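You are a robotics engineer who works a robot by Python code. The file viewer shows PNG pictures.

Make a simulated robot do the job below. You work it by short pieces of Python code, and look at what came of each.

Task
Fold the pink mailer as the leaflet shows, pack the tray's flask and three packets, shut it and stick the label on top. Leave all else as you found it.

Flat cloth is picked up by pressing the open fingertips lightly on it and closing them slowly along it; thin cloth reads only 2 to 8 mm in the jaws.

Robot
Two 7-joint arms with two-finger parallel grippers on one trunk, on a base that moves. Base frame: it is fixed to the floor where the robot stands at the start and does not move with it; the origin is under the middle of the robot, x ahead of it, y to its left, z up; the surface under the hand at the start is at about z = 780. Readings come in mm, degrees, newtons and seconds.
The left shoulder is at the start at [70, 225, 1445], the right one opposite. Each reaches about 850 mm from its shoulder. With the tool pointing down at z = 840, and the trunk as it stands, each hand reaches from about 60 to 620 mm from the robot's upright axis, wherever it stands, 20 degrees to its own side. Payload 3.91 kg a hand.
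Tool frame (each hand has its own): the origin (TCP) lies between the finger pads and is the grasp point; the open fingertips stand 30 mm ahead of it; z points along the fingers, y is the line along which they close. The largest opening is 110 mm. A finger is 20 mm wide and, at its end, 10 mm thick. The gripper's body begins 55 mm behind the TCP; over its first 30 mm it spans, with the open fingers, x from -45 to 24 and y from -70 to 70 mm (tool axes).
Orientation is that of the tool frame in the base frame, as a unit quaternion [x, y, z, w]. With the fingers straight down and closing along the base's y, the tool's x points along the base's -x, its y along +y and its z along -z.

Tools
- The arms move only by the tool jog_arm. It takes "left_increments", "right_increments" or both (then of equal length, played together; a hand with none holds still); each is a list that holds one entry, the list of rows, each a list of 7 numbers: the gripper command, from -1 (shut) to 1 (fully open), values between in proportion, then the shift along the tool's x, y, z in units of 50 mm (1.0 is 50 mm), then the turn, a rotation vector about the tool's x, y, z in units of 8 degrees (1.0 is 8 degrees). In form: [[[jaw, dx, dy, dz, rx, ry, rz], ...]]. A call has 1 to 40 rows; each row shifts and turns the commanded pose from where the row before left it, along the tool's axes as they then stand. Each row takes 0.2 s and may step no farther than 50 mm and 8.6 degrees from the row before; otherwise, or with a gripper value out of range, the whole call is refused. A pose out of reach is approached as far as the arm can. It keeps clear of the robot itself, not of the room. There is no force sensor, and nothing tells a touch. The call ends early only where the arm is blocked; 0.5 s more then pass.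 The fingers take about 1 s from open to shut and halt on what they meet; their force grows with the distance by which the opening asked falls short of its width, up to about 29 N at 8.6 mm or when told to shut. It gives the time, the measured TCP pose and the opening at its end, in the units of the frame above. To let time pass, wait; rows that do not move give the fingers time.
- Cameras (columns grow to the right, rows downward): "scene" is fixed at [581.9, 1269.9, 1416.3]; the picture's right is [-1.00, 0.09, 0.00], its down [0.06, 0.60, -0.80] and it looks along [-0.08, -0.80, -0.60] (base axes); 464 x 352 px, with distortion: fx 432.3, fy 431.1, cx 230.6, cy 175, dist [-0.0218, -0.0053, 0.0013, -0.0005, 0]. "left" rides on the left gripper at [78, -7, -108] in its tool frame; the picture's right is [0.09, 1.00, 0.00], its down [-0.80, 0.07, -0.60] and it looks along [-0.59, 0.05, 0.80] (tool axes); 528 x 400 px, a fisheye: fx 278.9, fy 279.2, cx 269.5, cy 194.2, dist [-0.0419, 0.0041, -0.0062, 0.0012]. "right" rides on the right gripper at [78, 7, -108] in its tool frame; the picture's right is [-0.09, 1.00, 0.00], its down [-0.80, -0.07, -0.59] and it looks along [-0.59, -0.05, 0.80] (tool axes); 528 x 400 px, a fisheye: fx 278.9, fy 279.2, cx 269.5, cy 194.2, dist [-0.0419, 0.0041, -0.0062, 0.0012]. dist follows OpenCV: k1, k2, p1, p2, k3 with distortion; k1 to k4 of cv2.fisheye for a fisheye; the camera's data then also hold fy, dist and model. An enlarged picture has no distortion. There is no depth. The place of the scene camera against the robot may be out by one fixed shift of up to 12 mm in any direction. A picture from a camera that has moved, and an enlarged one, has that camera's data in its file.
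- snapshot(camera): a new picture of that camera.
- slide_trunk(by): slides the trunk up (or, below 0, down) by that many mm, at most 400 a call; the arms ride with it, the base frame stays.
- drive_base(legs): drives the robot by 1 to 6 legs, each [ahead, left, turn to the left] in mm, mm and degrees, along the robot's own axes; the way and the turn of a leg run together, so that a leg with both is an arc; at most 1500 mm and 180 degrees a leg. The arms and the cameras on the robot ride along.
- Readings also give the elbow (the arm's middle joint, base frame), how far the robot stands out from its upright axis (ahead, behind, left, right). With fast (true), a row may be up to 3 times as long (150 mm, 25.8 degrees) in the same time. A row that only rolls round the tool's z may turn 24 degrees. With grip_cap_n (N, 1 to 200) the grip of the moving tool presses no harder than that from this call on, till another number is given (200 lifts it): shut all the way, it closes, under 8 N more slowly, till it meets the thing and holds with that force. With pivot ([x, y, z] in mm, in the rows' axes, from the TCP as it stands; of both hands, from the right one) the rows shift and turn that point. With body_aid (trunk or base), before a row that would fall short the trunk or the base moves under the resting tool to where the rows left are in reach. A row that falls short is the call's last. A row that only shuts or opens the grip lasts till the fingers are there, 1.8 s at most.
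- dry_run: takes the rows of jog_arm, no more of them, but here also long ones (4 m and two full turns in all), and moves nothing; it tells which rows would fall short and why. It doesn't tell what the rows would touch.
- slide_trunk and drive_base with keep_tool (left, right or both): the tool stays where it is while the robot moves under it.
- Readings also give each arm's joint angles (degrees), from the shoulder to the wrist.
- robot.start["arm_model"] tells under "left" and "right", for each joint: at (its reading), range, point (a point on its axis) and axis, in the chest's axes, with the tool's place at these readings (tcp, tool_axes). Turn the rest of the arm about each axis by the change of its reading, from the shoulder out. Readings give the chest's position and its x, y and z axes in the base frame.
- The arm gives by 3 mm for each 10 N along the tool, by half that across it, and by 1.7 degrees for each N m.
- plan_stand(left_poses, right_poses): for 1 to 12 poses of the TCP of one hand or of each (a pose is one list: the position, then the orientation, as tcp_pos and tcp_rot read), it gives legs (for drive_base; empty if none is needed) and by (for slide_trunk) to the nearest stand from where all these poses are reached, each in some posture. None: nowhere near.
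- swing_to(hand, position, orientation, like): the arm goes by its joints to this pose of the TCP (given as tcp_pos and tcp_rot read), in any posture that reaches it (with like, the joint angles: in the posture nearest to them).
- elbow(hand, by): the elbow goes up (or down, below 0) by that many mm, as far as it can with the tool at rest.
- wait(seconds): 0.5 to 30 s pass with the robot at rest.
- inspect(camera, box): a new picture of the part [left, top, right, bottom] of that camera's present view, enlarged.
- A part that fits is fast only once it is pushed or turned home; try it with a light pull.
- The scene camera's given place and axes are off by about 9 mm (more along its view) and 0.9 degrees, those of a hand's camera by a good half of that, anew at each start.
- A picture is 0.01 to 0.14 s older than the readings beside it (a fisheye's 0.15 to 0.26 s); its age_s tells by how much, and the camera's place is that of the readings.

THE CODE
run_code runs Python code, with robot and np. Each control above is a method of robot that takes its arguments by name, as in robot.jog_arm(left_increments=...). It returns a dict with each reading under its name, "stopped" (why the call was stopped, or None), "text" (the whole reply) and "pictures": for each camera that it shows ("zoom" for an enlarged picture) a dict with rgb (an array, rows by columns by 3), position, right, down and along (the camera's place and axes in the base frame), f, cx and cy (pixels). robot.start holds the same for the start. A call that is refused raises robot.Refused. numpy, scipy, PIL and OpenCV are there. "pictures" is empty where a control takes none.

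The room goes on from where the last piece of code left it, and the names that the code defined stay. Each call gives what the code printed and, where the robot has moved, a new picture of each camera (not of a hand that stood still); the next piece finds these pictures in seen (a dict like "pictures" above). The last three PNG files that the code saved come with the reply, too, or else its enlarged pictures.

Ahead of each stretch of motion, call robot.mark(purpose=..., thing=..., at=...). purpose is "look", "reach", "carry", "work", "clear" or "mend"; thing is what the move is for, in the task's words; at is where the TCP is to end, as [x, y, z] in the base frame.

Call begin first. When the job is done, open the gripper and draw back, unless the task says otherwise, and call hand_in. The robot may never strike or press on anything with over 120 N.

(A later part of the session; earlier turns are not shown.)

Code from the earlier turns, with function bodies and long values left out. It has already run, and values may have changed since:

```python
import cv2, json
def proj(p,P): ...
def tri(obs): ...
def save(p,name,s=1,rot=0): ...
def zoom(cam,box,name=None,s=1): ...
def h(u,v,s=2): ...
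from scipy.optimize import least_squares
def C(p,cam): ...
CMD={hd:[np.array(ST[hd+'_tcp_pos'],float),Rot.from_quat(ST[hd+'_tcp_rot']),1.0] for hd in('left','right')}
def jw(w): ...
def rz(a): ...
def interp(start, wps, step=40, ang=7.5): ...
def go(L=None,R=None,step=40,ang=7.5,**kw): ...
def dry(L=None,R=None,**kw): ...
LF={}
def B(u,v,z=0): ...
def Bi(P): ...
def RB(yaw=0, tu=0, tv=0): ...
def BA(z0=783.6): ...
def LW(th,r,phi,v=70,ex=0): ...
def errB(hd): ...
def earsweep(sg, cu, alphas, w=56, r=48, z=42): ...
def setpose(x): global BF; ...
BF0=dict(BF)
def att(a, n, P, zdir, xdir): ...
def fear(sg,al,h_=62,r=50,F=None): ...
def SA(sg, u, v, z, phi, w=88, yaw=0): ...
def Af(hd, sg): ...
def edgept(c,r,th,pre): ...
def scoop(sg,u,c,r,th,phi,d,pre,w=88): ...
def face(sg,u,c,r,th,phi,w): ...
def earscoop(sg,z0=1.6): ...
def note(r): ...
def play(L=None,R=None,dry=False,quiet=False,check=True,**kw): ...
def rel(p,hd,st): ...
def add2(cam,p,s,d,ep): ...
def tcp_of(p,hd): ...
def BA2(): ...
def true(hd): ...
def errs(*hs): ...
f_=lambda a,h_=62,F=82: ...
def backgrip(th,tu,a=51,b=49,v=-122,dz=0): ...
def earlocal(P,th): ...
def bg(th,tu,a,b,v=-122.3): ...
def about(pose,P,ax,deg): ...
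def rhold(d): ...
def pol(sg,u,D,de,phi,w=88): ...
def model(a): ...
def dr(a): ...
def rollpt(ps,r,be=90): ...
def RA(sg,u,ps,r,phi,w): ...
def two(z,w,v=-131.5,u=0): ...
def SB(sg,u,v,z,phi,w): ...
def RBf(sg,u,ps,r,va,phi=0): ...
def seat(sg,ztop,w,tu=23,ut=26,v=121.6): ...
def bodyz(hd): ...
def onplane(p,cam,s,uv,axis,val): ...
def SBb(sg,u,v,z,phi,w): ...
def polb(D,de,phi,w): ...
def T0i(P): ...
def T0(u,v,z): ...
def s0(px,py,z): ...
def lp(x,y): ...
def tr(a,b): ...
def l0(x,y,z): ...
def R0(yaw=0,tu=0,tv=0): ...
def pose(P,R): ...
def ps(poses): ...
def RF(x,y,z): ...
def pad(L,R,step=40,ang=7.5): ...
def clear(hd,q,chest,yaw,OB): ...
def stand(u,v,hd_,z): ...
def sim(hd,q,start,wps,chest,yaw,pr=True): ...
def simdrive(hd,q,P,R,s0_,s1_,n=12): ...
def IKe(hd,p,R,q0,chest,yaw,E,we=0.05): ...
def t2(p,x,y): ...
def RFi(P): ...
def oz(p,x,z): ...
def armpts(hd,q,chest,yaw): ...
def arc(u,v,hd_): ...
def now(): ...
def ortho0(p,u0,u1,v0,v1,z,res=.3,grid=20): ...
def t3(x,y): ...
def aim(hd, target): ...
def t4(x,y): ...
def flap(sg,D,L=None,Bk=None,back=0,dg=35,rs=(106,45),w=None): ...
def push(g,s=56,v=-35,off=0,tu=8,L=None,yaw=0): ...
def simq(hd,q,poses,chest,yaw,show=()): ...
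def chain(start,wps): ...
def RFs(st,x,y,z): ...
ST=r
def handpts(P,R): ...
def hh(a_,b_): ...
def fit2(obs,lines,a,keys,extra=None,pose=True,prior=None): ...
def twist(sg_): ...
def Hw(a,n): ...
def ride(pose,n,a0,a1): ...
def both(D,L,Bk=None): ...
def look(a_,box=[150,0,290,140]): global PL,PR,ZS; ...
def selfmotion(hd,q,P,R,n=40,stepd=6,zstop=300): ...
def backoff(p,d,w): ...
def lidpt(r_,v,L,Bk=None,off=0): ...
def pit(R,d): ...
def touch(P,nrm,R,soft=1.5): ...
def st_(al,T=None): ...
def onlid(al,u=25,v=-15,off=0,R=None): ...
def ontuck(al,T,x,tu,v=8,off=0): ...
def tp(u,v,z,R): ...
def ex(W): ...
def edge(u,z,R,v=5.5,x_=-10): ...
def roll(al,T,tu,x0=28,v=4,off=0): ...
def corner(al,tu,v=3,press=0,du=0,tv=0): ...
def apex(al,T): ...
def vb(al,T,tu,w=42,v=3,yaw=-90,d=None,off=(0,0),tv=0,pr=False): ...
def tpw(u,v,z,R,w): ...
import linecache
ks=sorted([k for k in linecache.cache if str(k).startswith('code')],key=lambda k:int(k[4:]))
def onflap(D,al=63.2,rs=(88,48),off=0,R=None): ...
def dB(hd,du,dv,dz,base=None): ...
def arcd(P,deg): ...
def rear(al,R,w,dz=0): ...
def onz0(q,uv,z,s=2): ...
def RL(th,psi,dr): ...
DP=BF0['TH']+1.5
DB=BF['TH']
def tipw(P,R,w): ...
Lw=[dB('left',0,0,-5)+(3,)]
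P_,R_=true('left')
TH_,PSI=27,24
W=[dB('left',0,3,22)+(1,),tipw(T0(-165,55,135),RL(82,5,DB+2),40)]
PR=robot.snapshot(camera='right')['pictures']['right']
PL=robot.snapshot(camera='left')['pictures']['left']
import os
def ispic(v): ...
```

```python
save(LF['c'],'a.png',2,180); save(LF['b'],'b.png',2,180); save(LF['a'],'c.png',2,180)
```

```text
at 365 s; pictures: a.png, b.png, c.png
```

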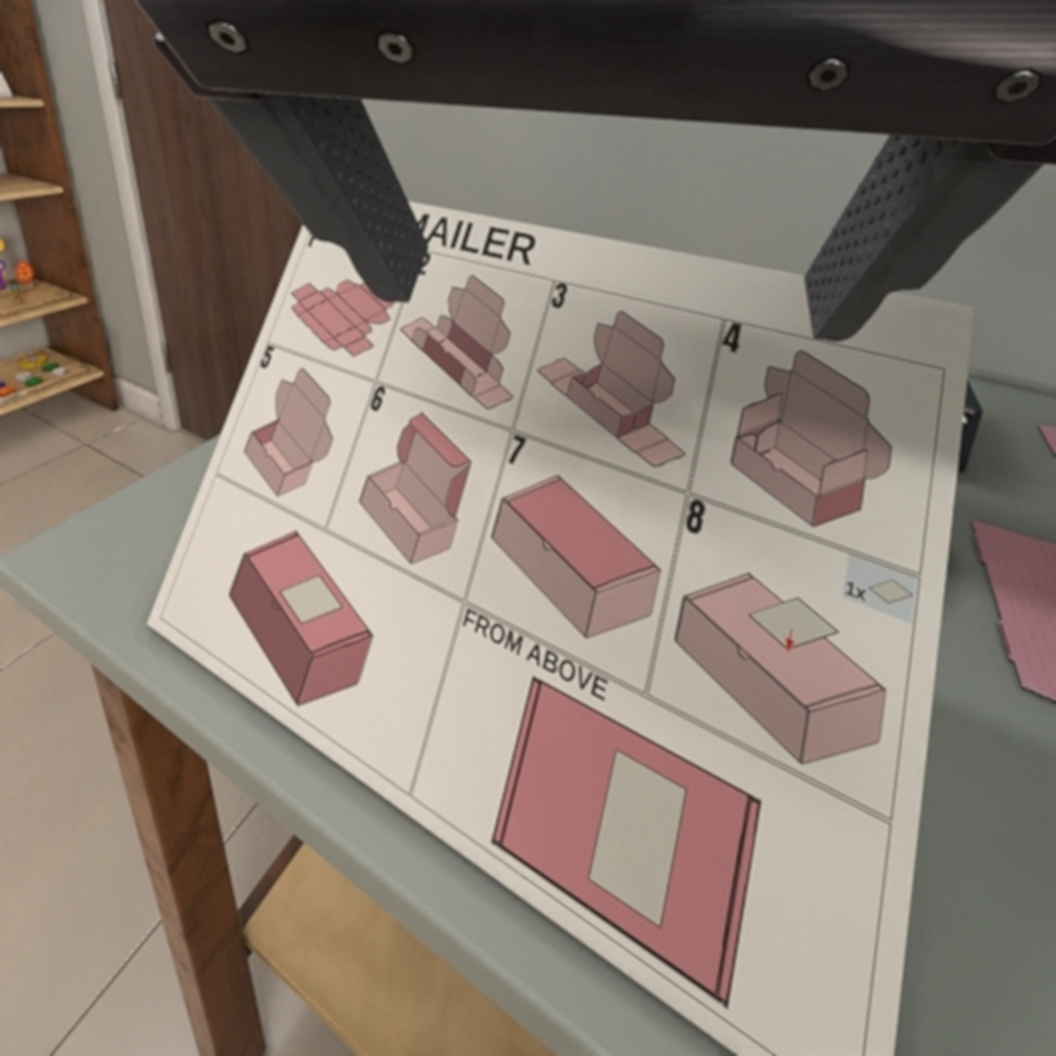

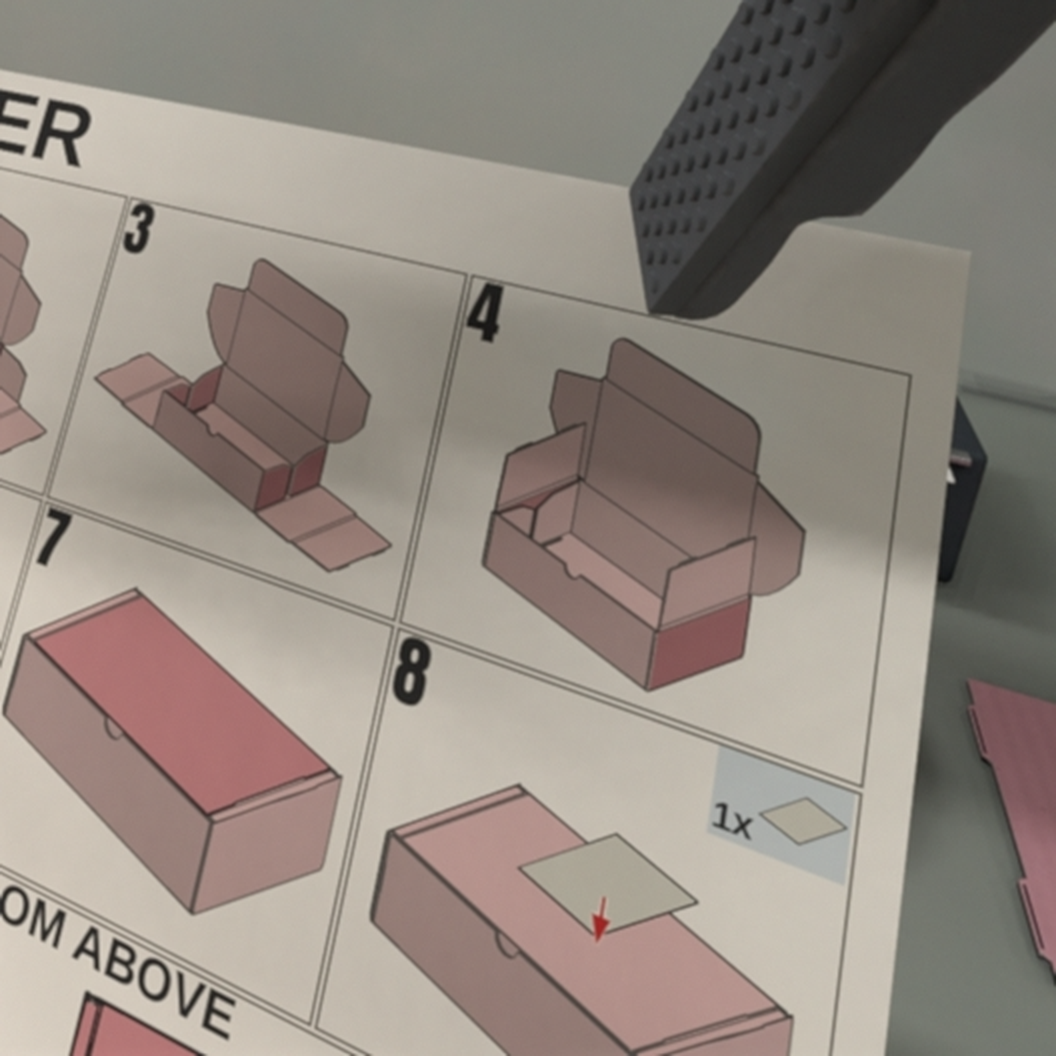

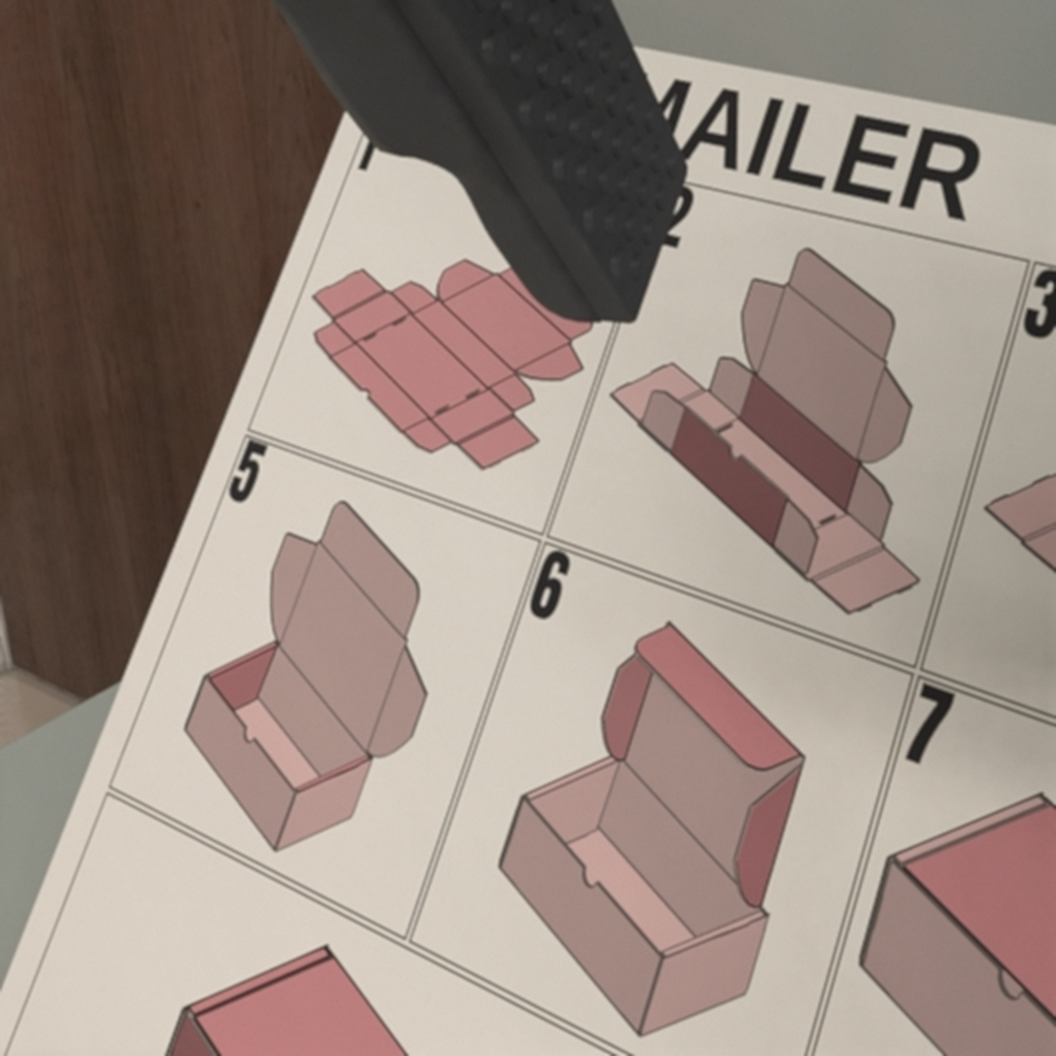

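```python
src=np.float32([[534,679],[760,799],[728,1005],[493,842]]); H=cv2.getPerspectiveTransform(src,np.float32([[0,0],[254,0],[254,162],[0,162]]))
print(cv2.perspectiveTransform(np.float32([[[619,750],[686,789],[660,927],[590,881]]]),H)[0]-[127,81])
RG=RL(TH_,PSI,DP)
W=[tipw(T0(-95,140,150),RL(63,12,DP-3),36),tipw(T0(0,262,120),RL(39,22,DP),36),tipw(T0(80,320,85),RG,36)]
sim('left',ST['left_joint angles'],CMD['left'],W,*now())
robot.mark(purpose='reach',thing='label',at=[float(x) for x in tipw(T0(125,332,77),RG,36)[0]])
r=go(L=W,step=42,quiet=True); errs('left'); print(T0i(ST['left_elbow']).round(),ST['left_joint angles'])
PL=robot.snapshot(camera='left')['pictures']['left']; save(PL,'a.png',2)
ZS=zoom('scene',[125,110,285,230],'b.png',2)
```

```text
[[-15.1 -58.8]
 [ 58.5 -57.1]
 [ 57.9  59.3]
 [-16.3  60. ]]
[-108.  134.  176.] q [ 21.  23. -55.  99. -21. -85. -14.] err 0.0 elb [-398.  389.  363.] board 159/3 lid 132/4
[-21. 250. 138.] q [  49.   33. -100.   82.   10.  -73.    1.] err 0.0 elb [-314.  432.  448.] board 70/3 lid 79/4
[ 56. 307.  97.] q [  49.   22. -109.   52.   20.  -58.    8.] err 0.0 elb [-298.  380.  431.] board 50/1 lid 67/4
left at [171.4 328.5  95.4] err [ 4.6 -0.7 -2.3] [-0.2  0.   0.2] read err [ 3.  -1.4 -1.7] w 36.0
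[-292.  382.  436.] [50.2, 21.0, -110.5, 51.8, 18.4, -58.5, 11.0]
at 367 s; pictures: scene, left, a.png, b.png
```

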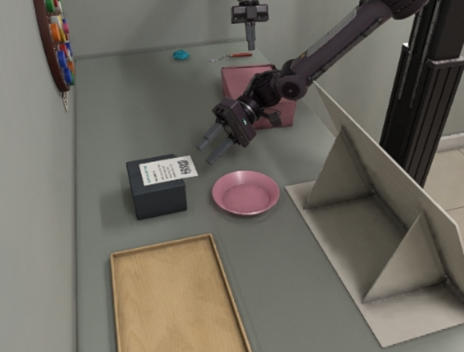

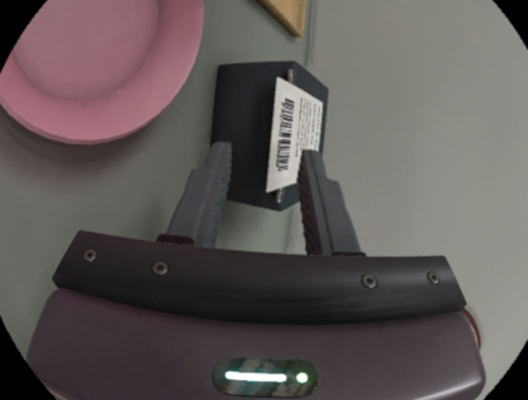

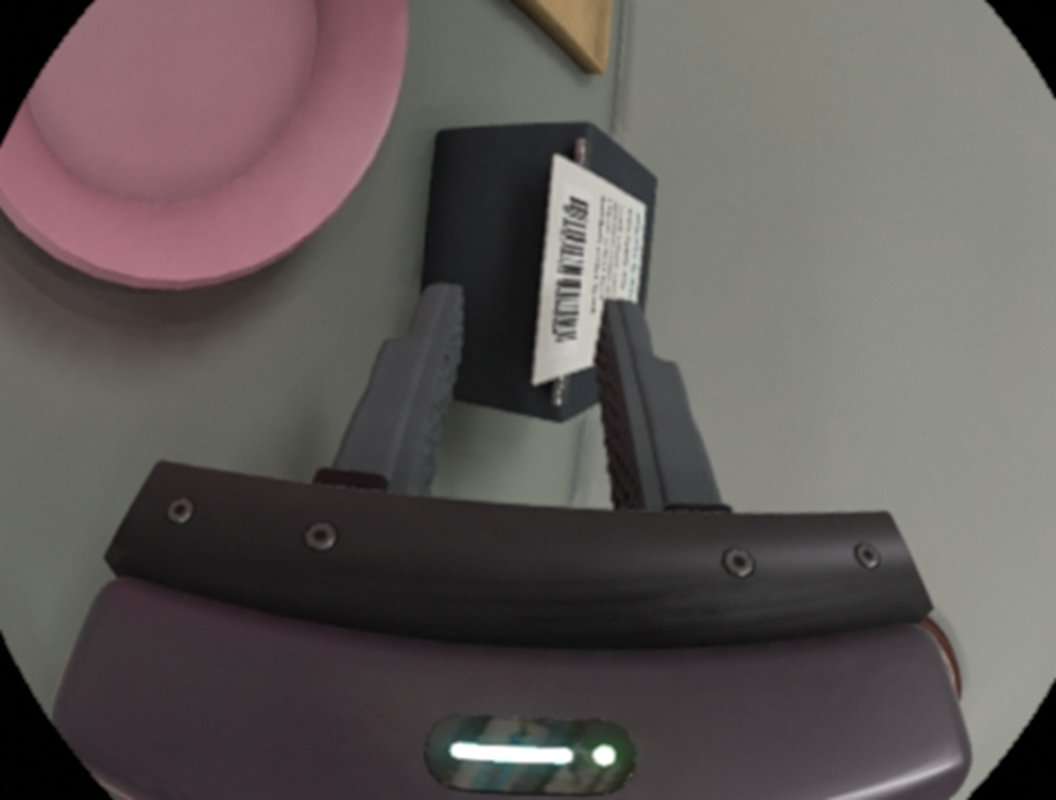

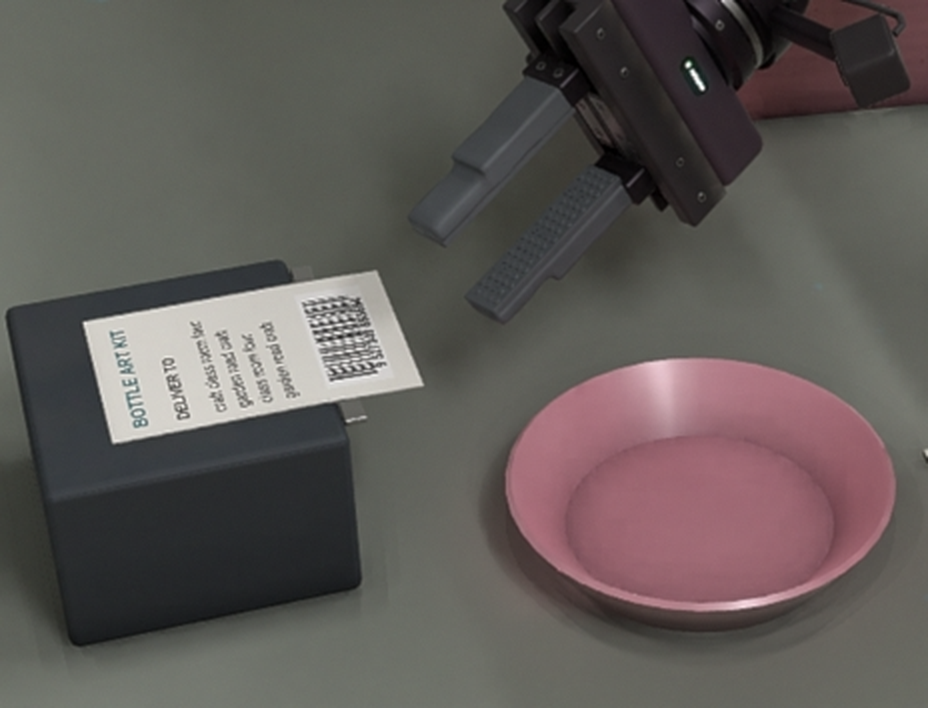

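```python
ZA=zoom('left',[210,60,350,215],'a.png',2)
ZB=zoom('scene',[165,140,225,185],'b.png',2)
```

```text
at 367 s; pictures: a.png, b.png
```

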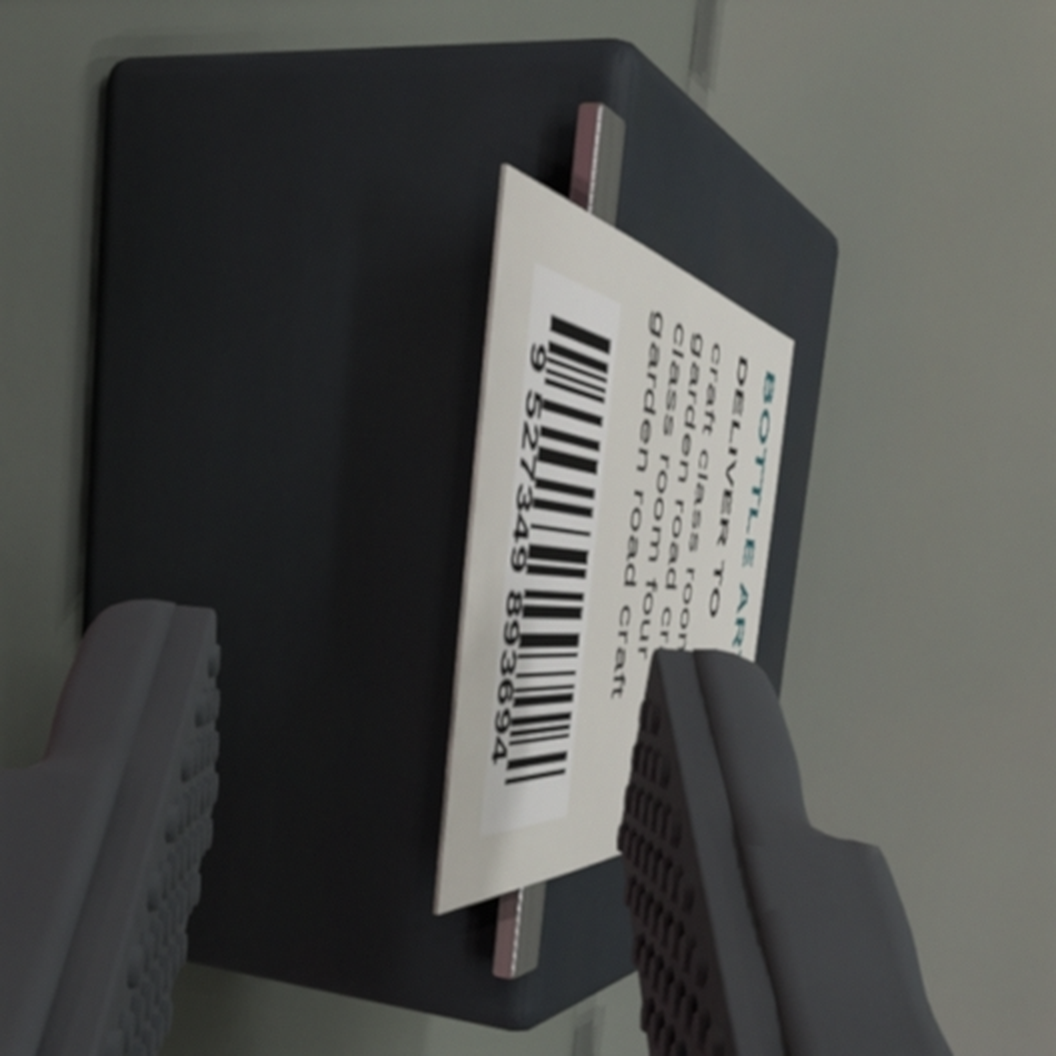

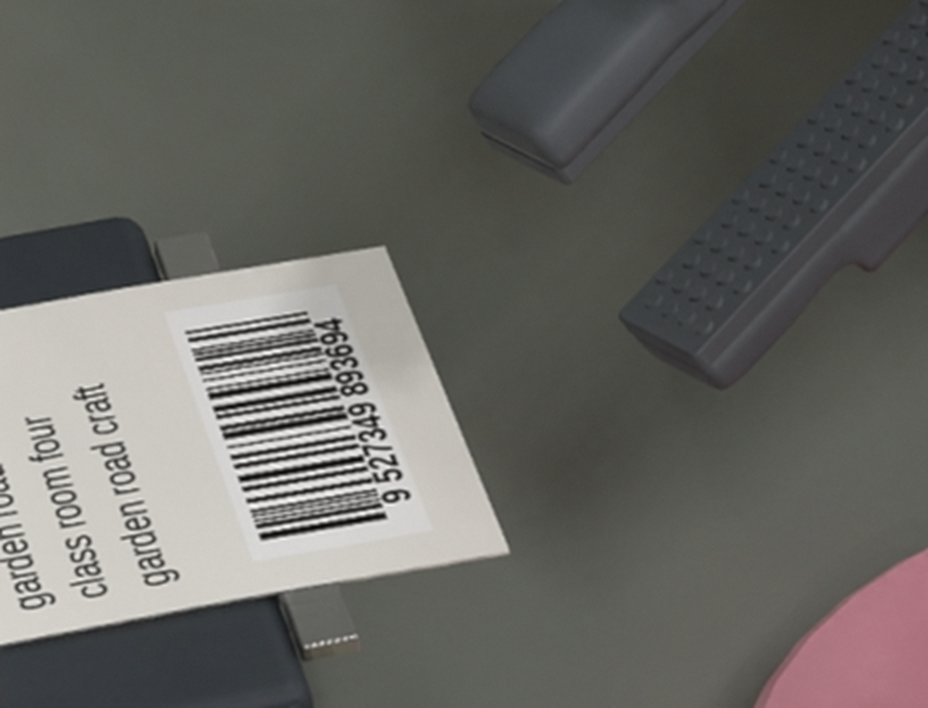

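```python
pa=C(ZA,'left'); pb=C(ZB,'scene'); pc=C(ZS,'scene')
def t5(a1,a2,p2=pb):
    X,e=tri([(pa,*h(*a1,2)),(p2,*h(*a2,2))]); return T0i(X).round(1),round(e[0],1)
print('near L',t5((504,163),(509,552)),'near R',t5((438,913),(385,246)),'far L',t5((794,342),(113,444),pc))
print('bar L',t5((601,104),(357,635)),'bar R',t5((511,977),(207,233)))
print('pad corner',t5((215,609),(695,355)))
P_,R_=true('left'); print('model pad corner',T0i(P_+R_.apply([10,-18,30])).round(1),'tip centre',T0i(P_+R_.apply([0,0,30])).round(1))
```

```text
near L (array([107.9, 372.2,  73.3]), np.float64(0.4)) near R (array([110. , 296.9,  73.7]), np.float64(0.4)) far L (array([221.9, 375.7,  74.1]), np.float64(0.3))
bar L (array([131.6, 384.5,  73.3]), np.float64(0.5)) bar R (array([134.4, 285.9,  73.3]), np.float64(0.4))
pad corner (array([ 71. , 327.1,  67.7]), np.float64(0.2))
model pad corner [ 72.3 327.6  68.4] tip centre [ 84.4 318.9  82.6]
at 367 s; pictures: none, as the robot has not moved
```

```python
g=tipw(T0(126,337.5,77),RG,36); pg=aim('left',g[0])
r=go(L=[(pg-RG.apply([0,0,8])+[0,0,-2],RG,jw(30),2),(pg,RG,jw(26),1)],quiet=True)
P_,R_=true('left'); print(T0i(P_+R_.apply([0,0,30])).round(1))
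ZB=zoom('scene',[150,140,225,196],'b.png',2); PL=robot.snapshot(camera='left')['pictures']['left']; save(PL,'a.png',2)
```

```text
[123.  337.7  78.3]
at 369 s; pictures: scene, left, b.png, a.png
```

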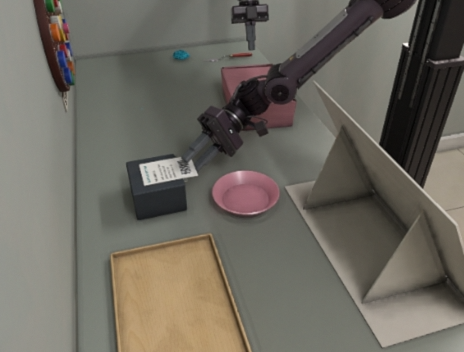

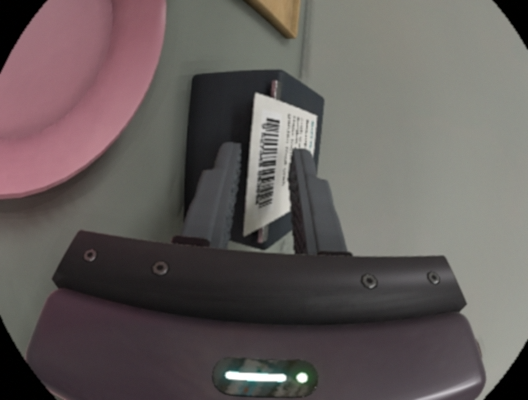

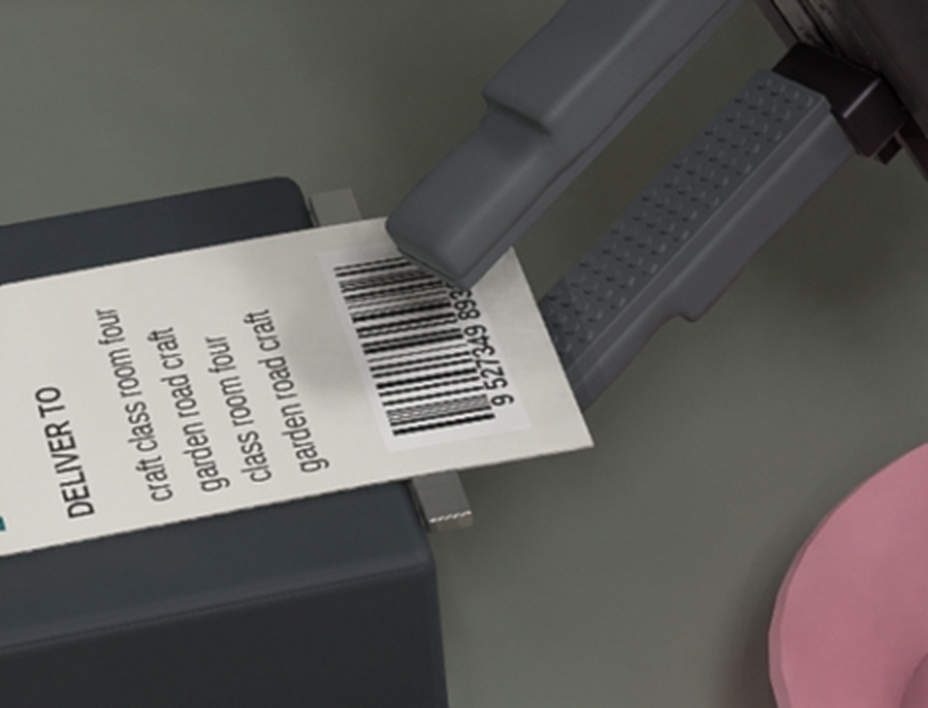

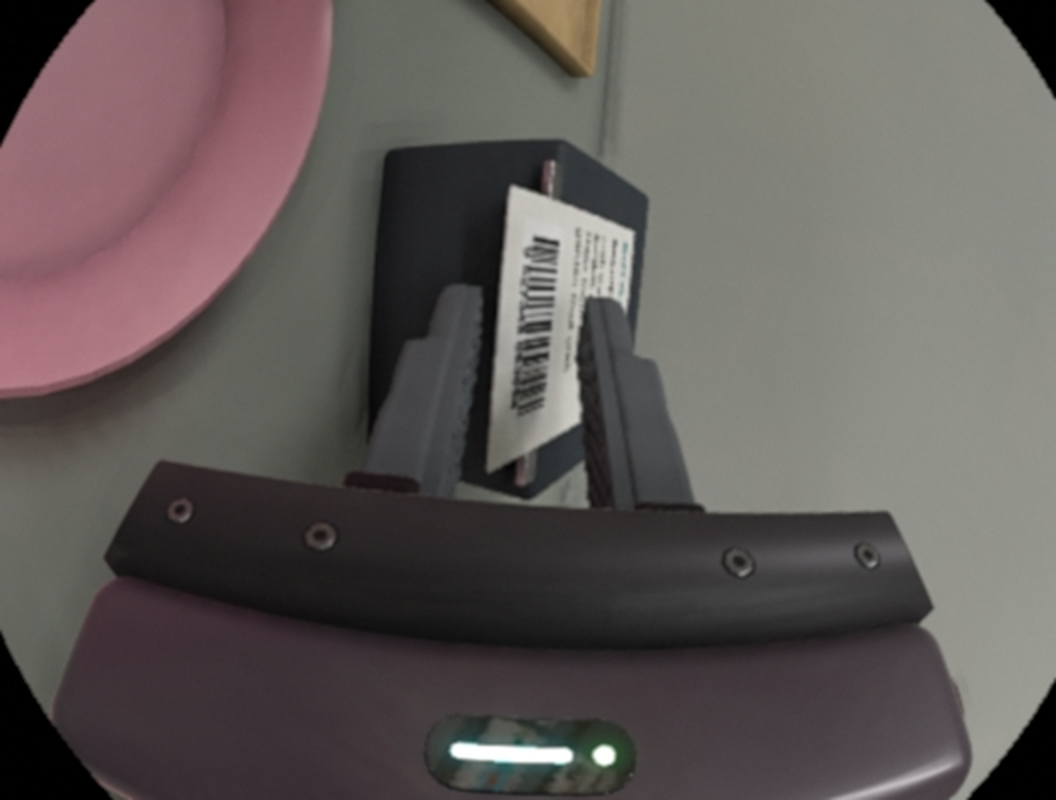

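```python
p1=CMD['left'][0]+rz(BF0['TH']).apply([4,0,-.5])
r=go(L=[(p1,RG,jw(12),2),(p1,RG,-1,1)],quiet=True)
P_,R_=true('left'); print(T0i(P_+R_.apply([0,0,30])).round(1),ST['left_grip_width'])
ZB=zoom('scene',[125,125,225,215],'b.png',2); PL=robot.snapshot(camera='left')['pictures']['left']; save(PL,'a.png',2)
```

```text
[127.9 339.3  82.8] 0.7
at 371 s; pictures: scene, left, b.png, a.png
```

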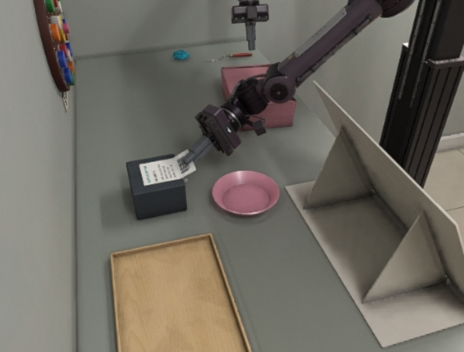

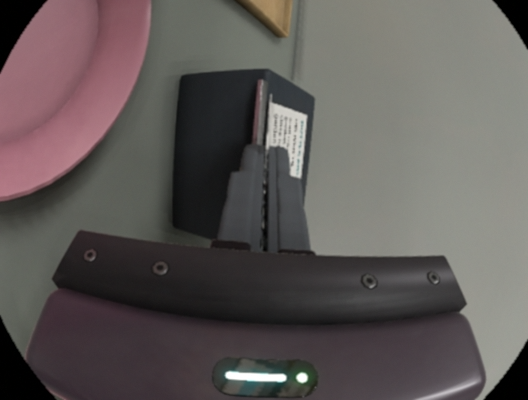

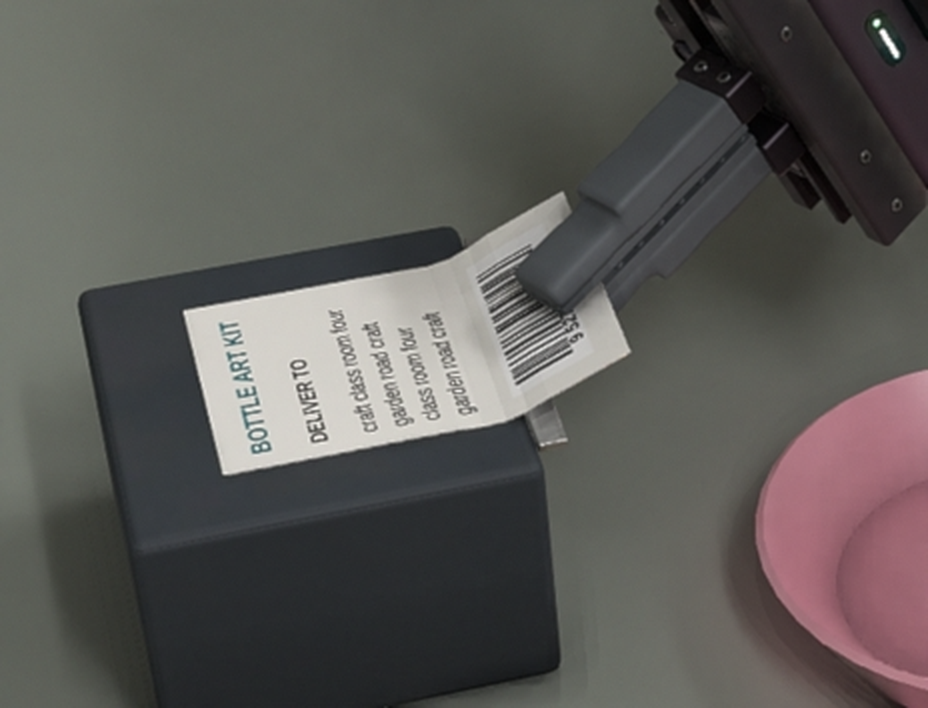

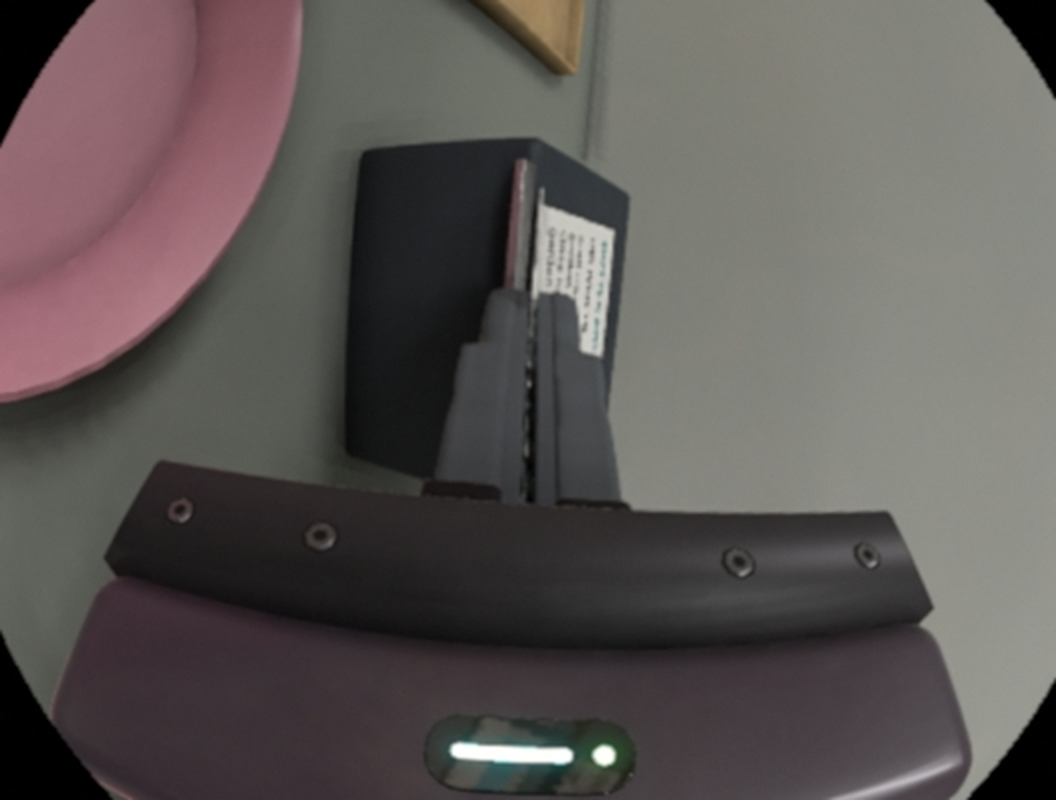

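```python
def d0(hd,du,dv,dz): return (CMD[hd][0]+rz(BF0['TH']).apply([du,dv,dz]),CMD[hd][1],CMD[hd][2])
Lw=[d0('left',1,1,8)+(1,),d0('left',5,1,28)+(2,),d0('left',10,1,50)+(2,),d0('left',6,0,72)+(1,)]
robot.mark(purpose='carry',thing='label',at=[float(x) for x in tipw(B(-33,-21,90),RL(40,PSI,DB),0)[0]])
r=go(L=Lw,quiet=True)
P_,R_=true('left'); print(T0i(P_+R_.apply([0,0,30])).round(1),ST['left_grip_width']); errs('left')
ZB=zoom('scene',[115,105,235,215],'b.png',2); PL=robot.snapshot(camera='left')['pictures']['left']; save(PL,'a.png',2)
```

```text
[134.4 337.  153. ] 0.5
left at [219.2 352.1 165.9] err [ 3.1 -1.2  2.4] [-0.3  0.2  0.1] read err [ 1.9 -0.5  2. ] w 0.5
at 372 s; pictures: scene, left, b.png, a.png
```

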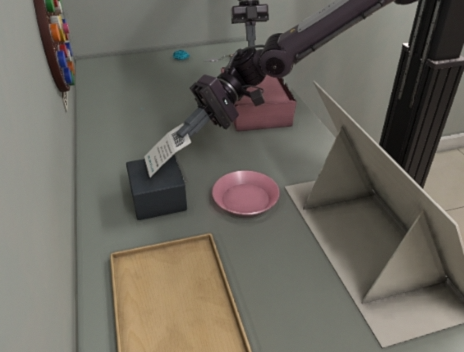

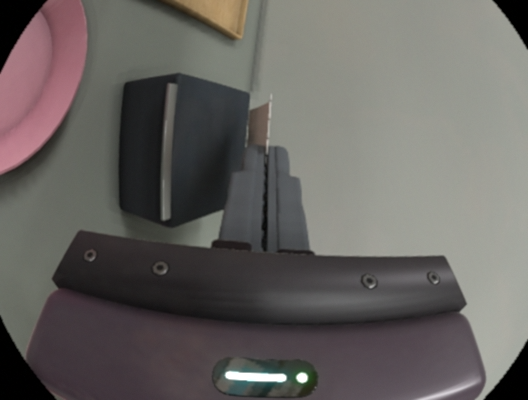

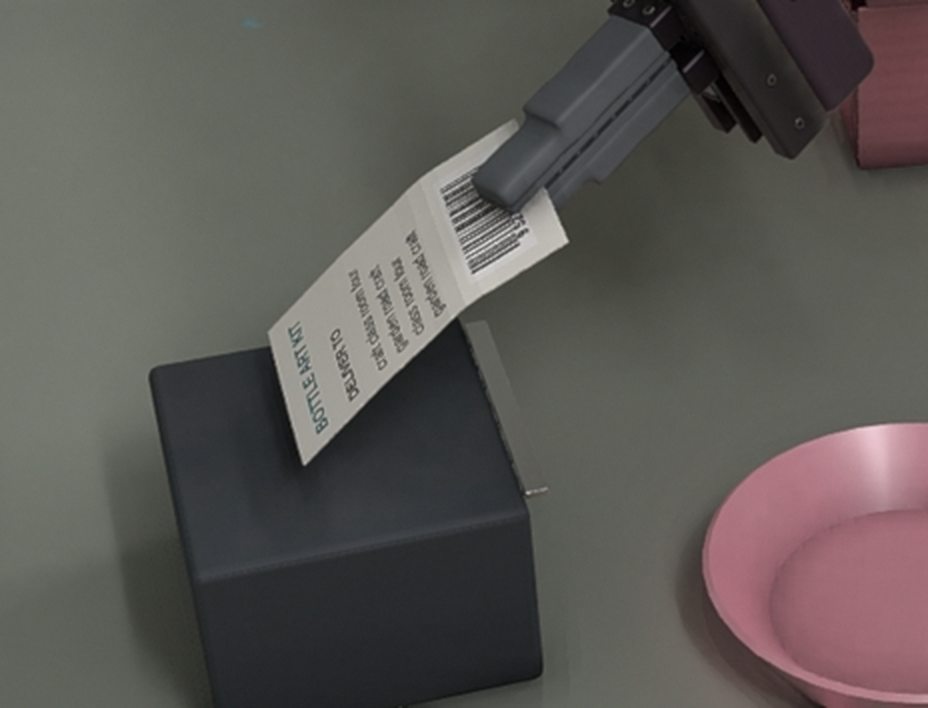

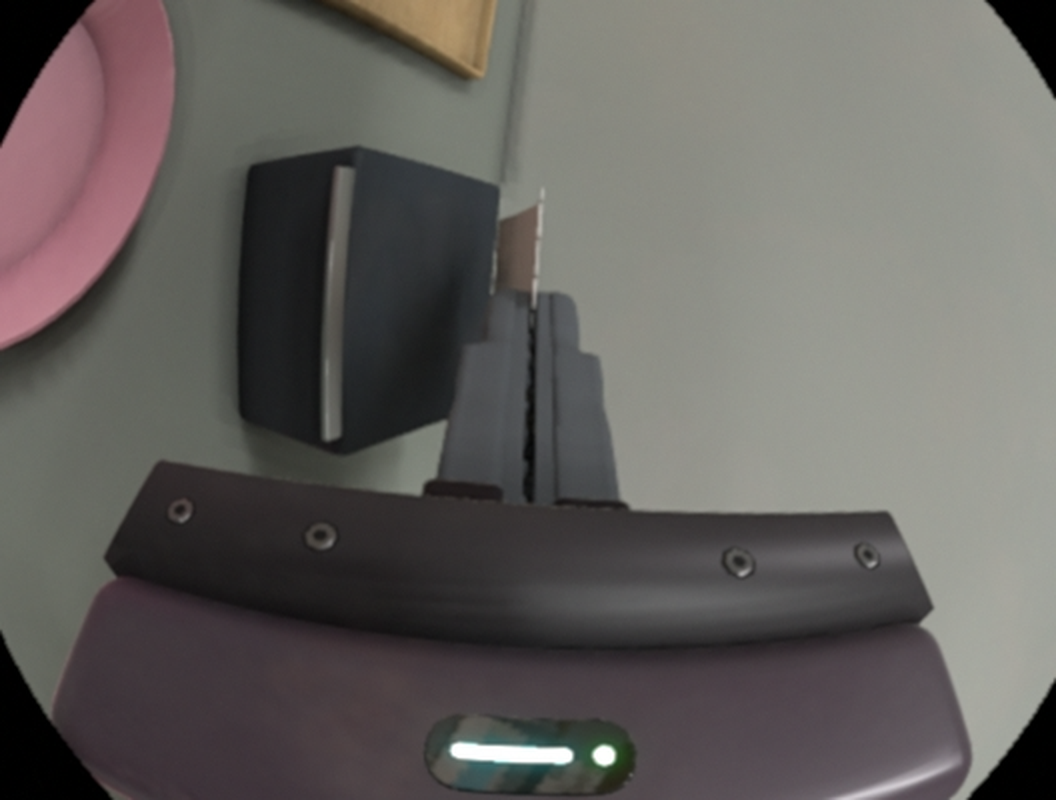

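```python
ZA=zoom('left',[225,85,305,165],'a.png',2)
pb=C(ZB,'scene'); P_,R_=true('left'); tipc=P_+R_.apply([0,0,30])
pts=dict(nL=(568,241),hL=(466,306),fL=(305,464),nR=(515,120),hR=(412,184),fR=(268,333))
def labpts(x,P,R):
    # label in hand: s0 = pinch depth, t0 = side shift, yaw in the pad plane, droop of 2nd and 3rd part
    s0,t0,yw,d1,d2,l1=x; p=np.radians(PSI+yw)
    e1=np.array([-np.sin(p),0,np.cos(p)]); e2=np.array([np.cos(p),0,np.sin(p)]); n=np.array([0,1.,0])
    o=np.array([0,0,30.])-s0*e1+t0*e2; h1=o+l1*e1; r1,r2=np.radians([d1,d1+d2]); l2=(114.3-l1)/2
    h2=h1+l2*(e1*np.cos(r1)-n*np.sin(r1)); f=h2+l2*(e1*np.cos(r2)-n*np.sin(r2))
    return {k+s:P+R.apply(c+g*38.2*e2) for k,c in (('n',o),('h',h1),('g',h2),('f',f)) for s,g in (('L',1),('R',-1))}
def res(x):
    Q=labpts(x[:6],P_,R_); r_=[]
    for k,uv in pts.items(): r_+=list((proj(pb,Q[k]+x[6:9])[0]-h(*uv,2))*2)
    for k,uv in (('nL',(542,188)),('fL',(499,221))): r_+=list((proj(C(PL,'left'),Q[k])[0]-h(*uv,2))*2)
    r_+=list((proj(pb,P_+R_.apply([10,.3,29])+x[6:9])[0]-h(513,213,2))*2*.5)
    return np.r_[r_,x[6:9]*.7,x[4]*.1]
s_=least_squares(res,[17,-3,0,15,3,38,0,0,0]); XL=s_.x[:6]; print(s_.x.round(1),s_.fun.round())
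for k,v in labpts(XL,P_,R_).items(): print(k,T0i(v).round(1))
```

```text
[16.8 -3.5 -0.9  3.3 20.6 39.3 -0.9 -0.3 -1.4] [ 1. -0. -2.  2. -0. -0. -1. -1.  3. -1. -2. -2.  6.  1. -3. -3.  2.  2.
 -1. -0. -1.  2.]
nL [118.1 371.  160.8]
nR [121.2 294.7 160.6]
hL [153.  372.5 142.8]
hR [156.1 296.2 142.6]
gL [185.3 373.9 123.7]
gR [188.4 297.5 123.5]
fL [208.8 374.9  94.5]
fR [211.9 298.5  94.3]
at 372 s; pictures: a.png
```

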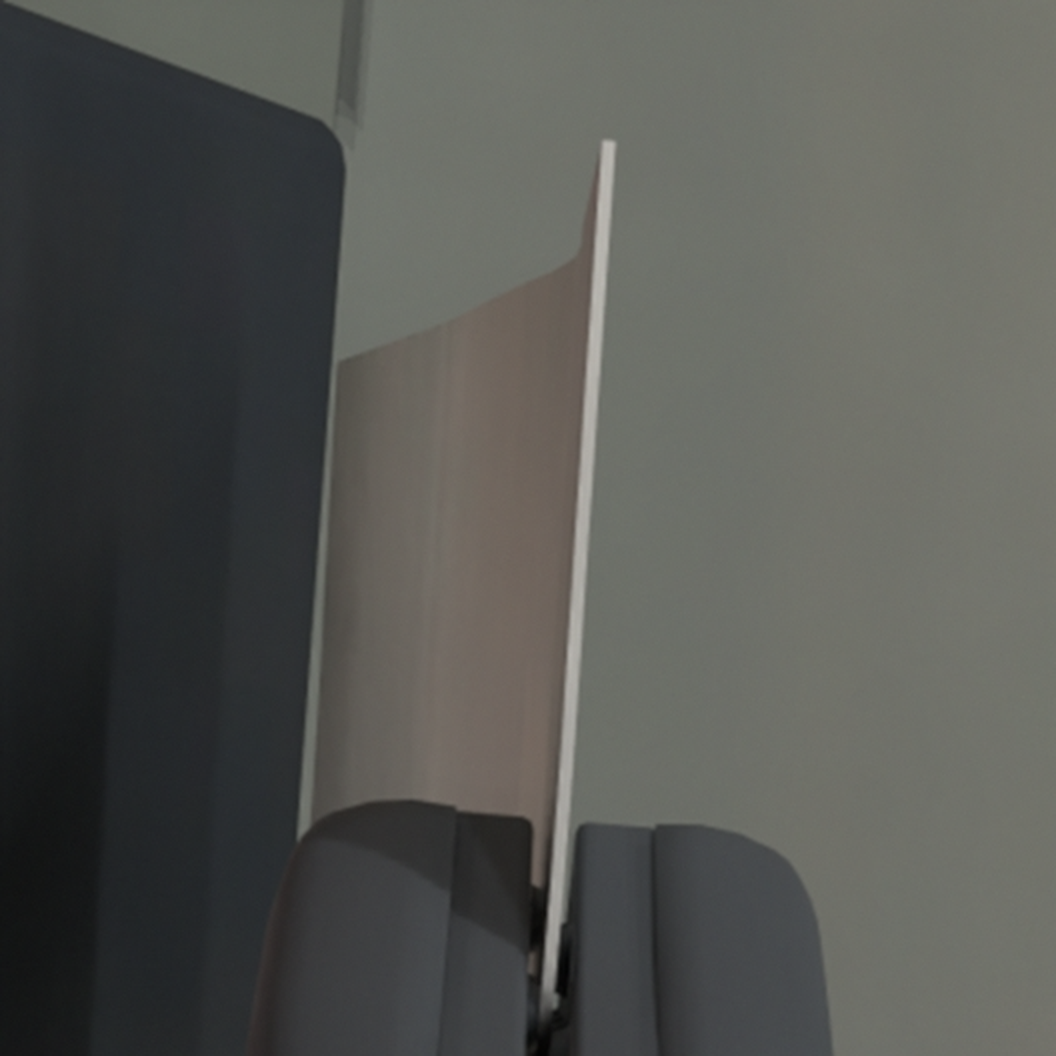

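```python
XL=np.array([16.8,-3.5,-0.9,13,4,38.1]); PSE=PSI+XL[2]
UC,VC=6.5,-21.3
def zl(u): return 81-(85-u)*0.038
def place(gam,th=36,dz=0,du=0,dv=0):
    R=RL(th,PSE,DB); h1=np.array([UC+57.15-76.2*np.cos(np.radians(gam))+du,VC+dv,zl(UC+57.15)+.3+76.2*np.sin(np.radians(gam))+dz])
    Q=labpts(XL,np.zeros(3),R); return (B(*h1)-(Q['hL']+Q['hR'])/2,R,-1)
Lw=[tipw(T0(60,275,185),RL(30,PSI,DP-1),0),tipw(T0(-60,120,190),RL(34,PSI,DP-5),0),place(51,dz=12)]
L2=[place(g) for g in (51,35,20,8,-2)]
sim('left',ST['left_joint angles'],CMD['left'],Lw+L2,*now())
Rh=RB(88,-8,12)
Rw=[tp(45,-120,128,RB(88,-4,18)),tp(88,-55,122,Rh)]
R2=[tp(46,-21,79,RB(88,-6,4))]
sim('right',ST['right_joint angles'],CMD['right'],Rw+R2,*now())
print(dry(L=Lw+L2,R=Rw)['text'][:400]); print(hh(interp(CMD['left'],Lw+L2),interp(CMD['right'],Rw)),hh([L2[-1]],R2))
for k,v in labpts(XL,*L2[-1][:2]).items():
    if k[0] in 'nh': print(k,Bi(v).round(1))
print([Bi(L2[-1][0]+L2[-1][1].apply(p)).round(1) for p in ([10,-10,30],[-10,-10,30],[24,-55,-55],[-24,-55,-55],[-45,-15,-55])])
```

```text
[ 36. 263. 199.] q [  60.   32. -106.   82.    9.  -73.    7.] err 0.0 elb [-285.  433.  484.] board 58/1 lid 54/2
[-83. 109. 205.] q [  57.   18. -110.   93.   10.  -95.    7.] err 0.0 elb [-268.  365.  458.] board 88/3 lid 61/4
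[-173.  -28.  180.] q [  48.   -5. -113.   79.    9. -102.   10.] err 0.0 elb [-289.  246.  418.] board 174/0 lid 160/4
[-173.  -28.  168.] q [  47.   -5. -114.   77.   10. -101.   10.] err 0.0 elb [-293.  243.  415.] board 201/0 lid 226/4
[-187.  -27.  153.] q [  46.   -6. -116.   76.   10. -101.   12.] err 0.0 elb [-299.  239.  410.] board 204/0 lid 239/4
[-197.  -26.  135.] q [  44.   -7. -118.   73.   11. -100.   14.] err 0.0 elb [-306.  233.  404.] board 209/0 lid 247/4
[-200.  -25.  120.] q [  43.   -8. -119.   70.   11.  -98.   15.] err 0.0 elb [-313.  228.  399.] board 213/0 lid 249/4
[-201.  -25.  106.] q [  41.   -9. -120.   67.   11.  -96.   15.] err 0.0 elb [-319.  224.  395.] board 218/0 lid 249/4
[-114. -135.  156.] q [  81.   47. -118.   90.  -44.    9.   51.] err 0.0 elb [-284. -369.  576.] board 491/4 lid 83/4
[-61. -73. 151.] q [  80.   26. -117.   70.  -52.   16.   56.] err 0.0 elb [-227. -277.  565.] board 423/4 lid 25/4
[-100.  -30.  108.] q [  76.   17. -119.   70.  -54.    5.   65.] err 0.0 elb [-219. -234.  541.] board 367/4 lid 44/4
every row is in reach
[305, 262, 218, 170, 135, 117, 97, 76, 57, 34, 26, 40, 41, 52, 64, 72, 78, 80] [31]
nL [-43.3  16.9 100.2]
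nR [-43.3 -59.5 100.2]
hL [-12.5  16.9  77.8]
hR [-12.5 -59.5  77.8]
[array([-38.8,  -8.6,  84.6]), array([-32.4, -27. ,  80. ]), array([-132.9,  -29.1,   97.3]), array([-117.7,  -73.2,   86.3]), array([-87.5, -92.5, 113.8])]
at 372 s; pictures: scene
```

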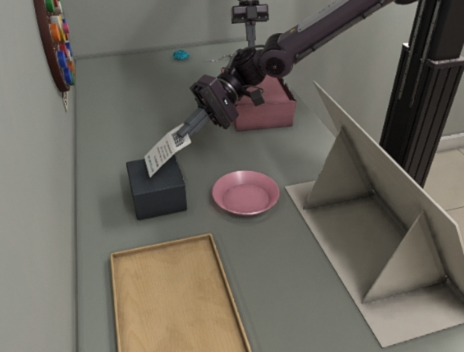

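```python
Rw=[tp(50,-125,128,RB(88,-5,18)),tp(100,-62,120,RB(88,-10,12))]
robot.mark(purpose='carry',thing='label',at=[float(x) for x in place(-2)[0]])
r=go(L=Lw,R=Rw,step=42,quiet=True); errs()
P_,R_=true('left')
for k,v in labpts(XL,P_,R_).items(): print(k,Bi(v).round(1))
ZS=zoom('scene',[195,25,305,135],'a.png',2); PR=robot.snapshot(camera='right')['pictures']['right']; save(PR,'b.png',2); PL=robot.snapshot(camera='left')['pictures']['left']; save(PL,'c.png',2)
```

```text
clock: 375.4
left_tcp_pos: [413.1, 178.6, 972.4]
left_tcp_rot: [0.515, 0.707, 0.454, 0.168]
left_grip_width: 0.5
left_joint angles: [51.4, 7.2, -106.4, 87.5, -6.1, -100.0, 20.2]
left_elbow: [220.6, 416.8, 1211.2]
right_tcp_pos: [513.5, 79.4, 930.4]
right_tcp_rot: [0.72, -0.681, -0.136, -0.005]
right_grip_width: 0.1
right_joint angles: [80.0, 23.8, -117.9, 64.2, -53.9, 19.8, 52.9]
right_elbow: [372.0, -137.2, 1344.1]
left joints allow a turn about the tool's z of: [0.0, -220.0]
right joints allow a turn about the tool's z of: [140.0, -240.0]
trunk travel left (down, up): [-897.0, 43.0]
robot x, y, heading: [-28.9, 117.9, 11.2]
stands out: [611.0, 265.0, 310.0, 409.0]
chest position: [-24.7, 122.3, 1402.7]
chest axes: [[0.9807, 0.1953, -0.0051], [-0.1953, 0.9807, -0.0005], [0.0049, 0.0015, 1.0]]
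stopped in row 12 (left hand): the arm was blocked (arm near the robot's body); the commanded pose is now the measured one
left [413.1 178.6 972.4] err [32.4 74.1 11.5] [ 0.2 -0.6  1.8] w 0.5 J [  51    7 -106   88   -6 -100   20]
right [513.5  79.4 930.4] err [1.3 4.2 1. ] [0.  0.1 0.1] w 0.1 J [  80   24 -118   64  -54   20   53]
t 375.4 stopped stopped in row 12 (left hand): the arm was blocked (arm near the robot's body); the commanded pose is now the measured one base [-28.9, 117.9, 11.2] chest [-24.7, 122.3, 1402.7]
Traceback (most recent call last):
  File "code255", line 3, in <module>
    r=go(L=Lw,R=Rw,step=42,quiet=True); errs()
  File "code7", line 55, in go
    return play(interp(CMD['left'],L,step,ang) if L else None,interp(CMD['right'],R,step,ang) if R else None,**kw)
  File "code50", line 12, in play
    if note(r) or r['stopped']: raise RuntimeError('FELL SHORT: '+str(note(r))+str(r['stopped']))
                                ^^^^^^^^^^^^^^^^^^^^^^^^^^^^^^^^^^^^^^^^^^^^^^^^^^^^^^^^^^^^^^^^^
RuntimeError: FELL SHORT: ["stopped in row 12 (left hand): the arm was blocked (arm near the robot's body); the commanded pose is now the measured one"]stopped in row 12 (left hand): the arm was blocked (arm near the robot's body); the commanded pose is now the measured one
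at 375 s; pictures: scene, right, left
```

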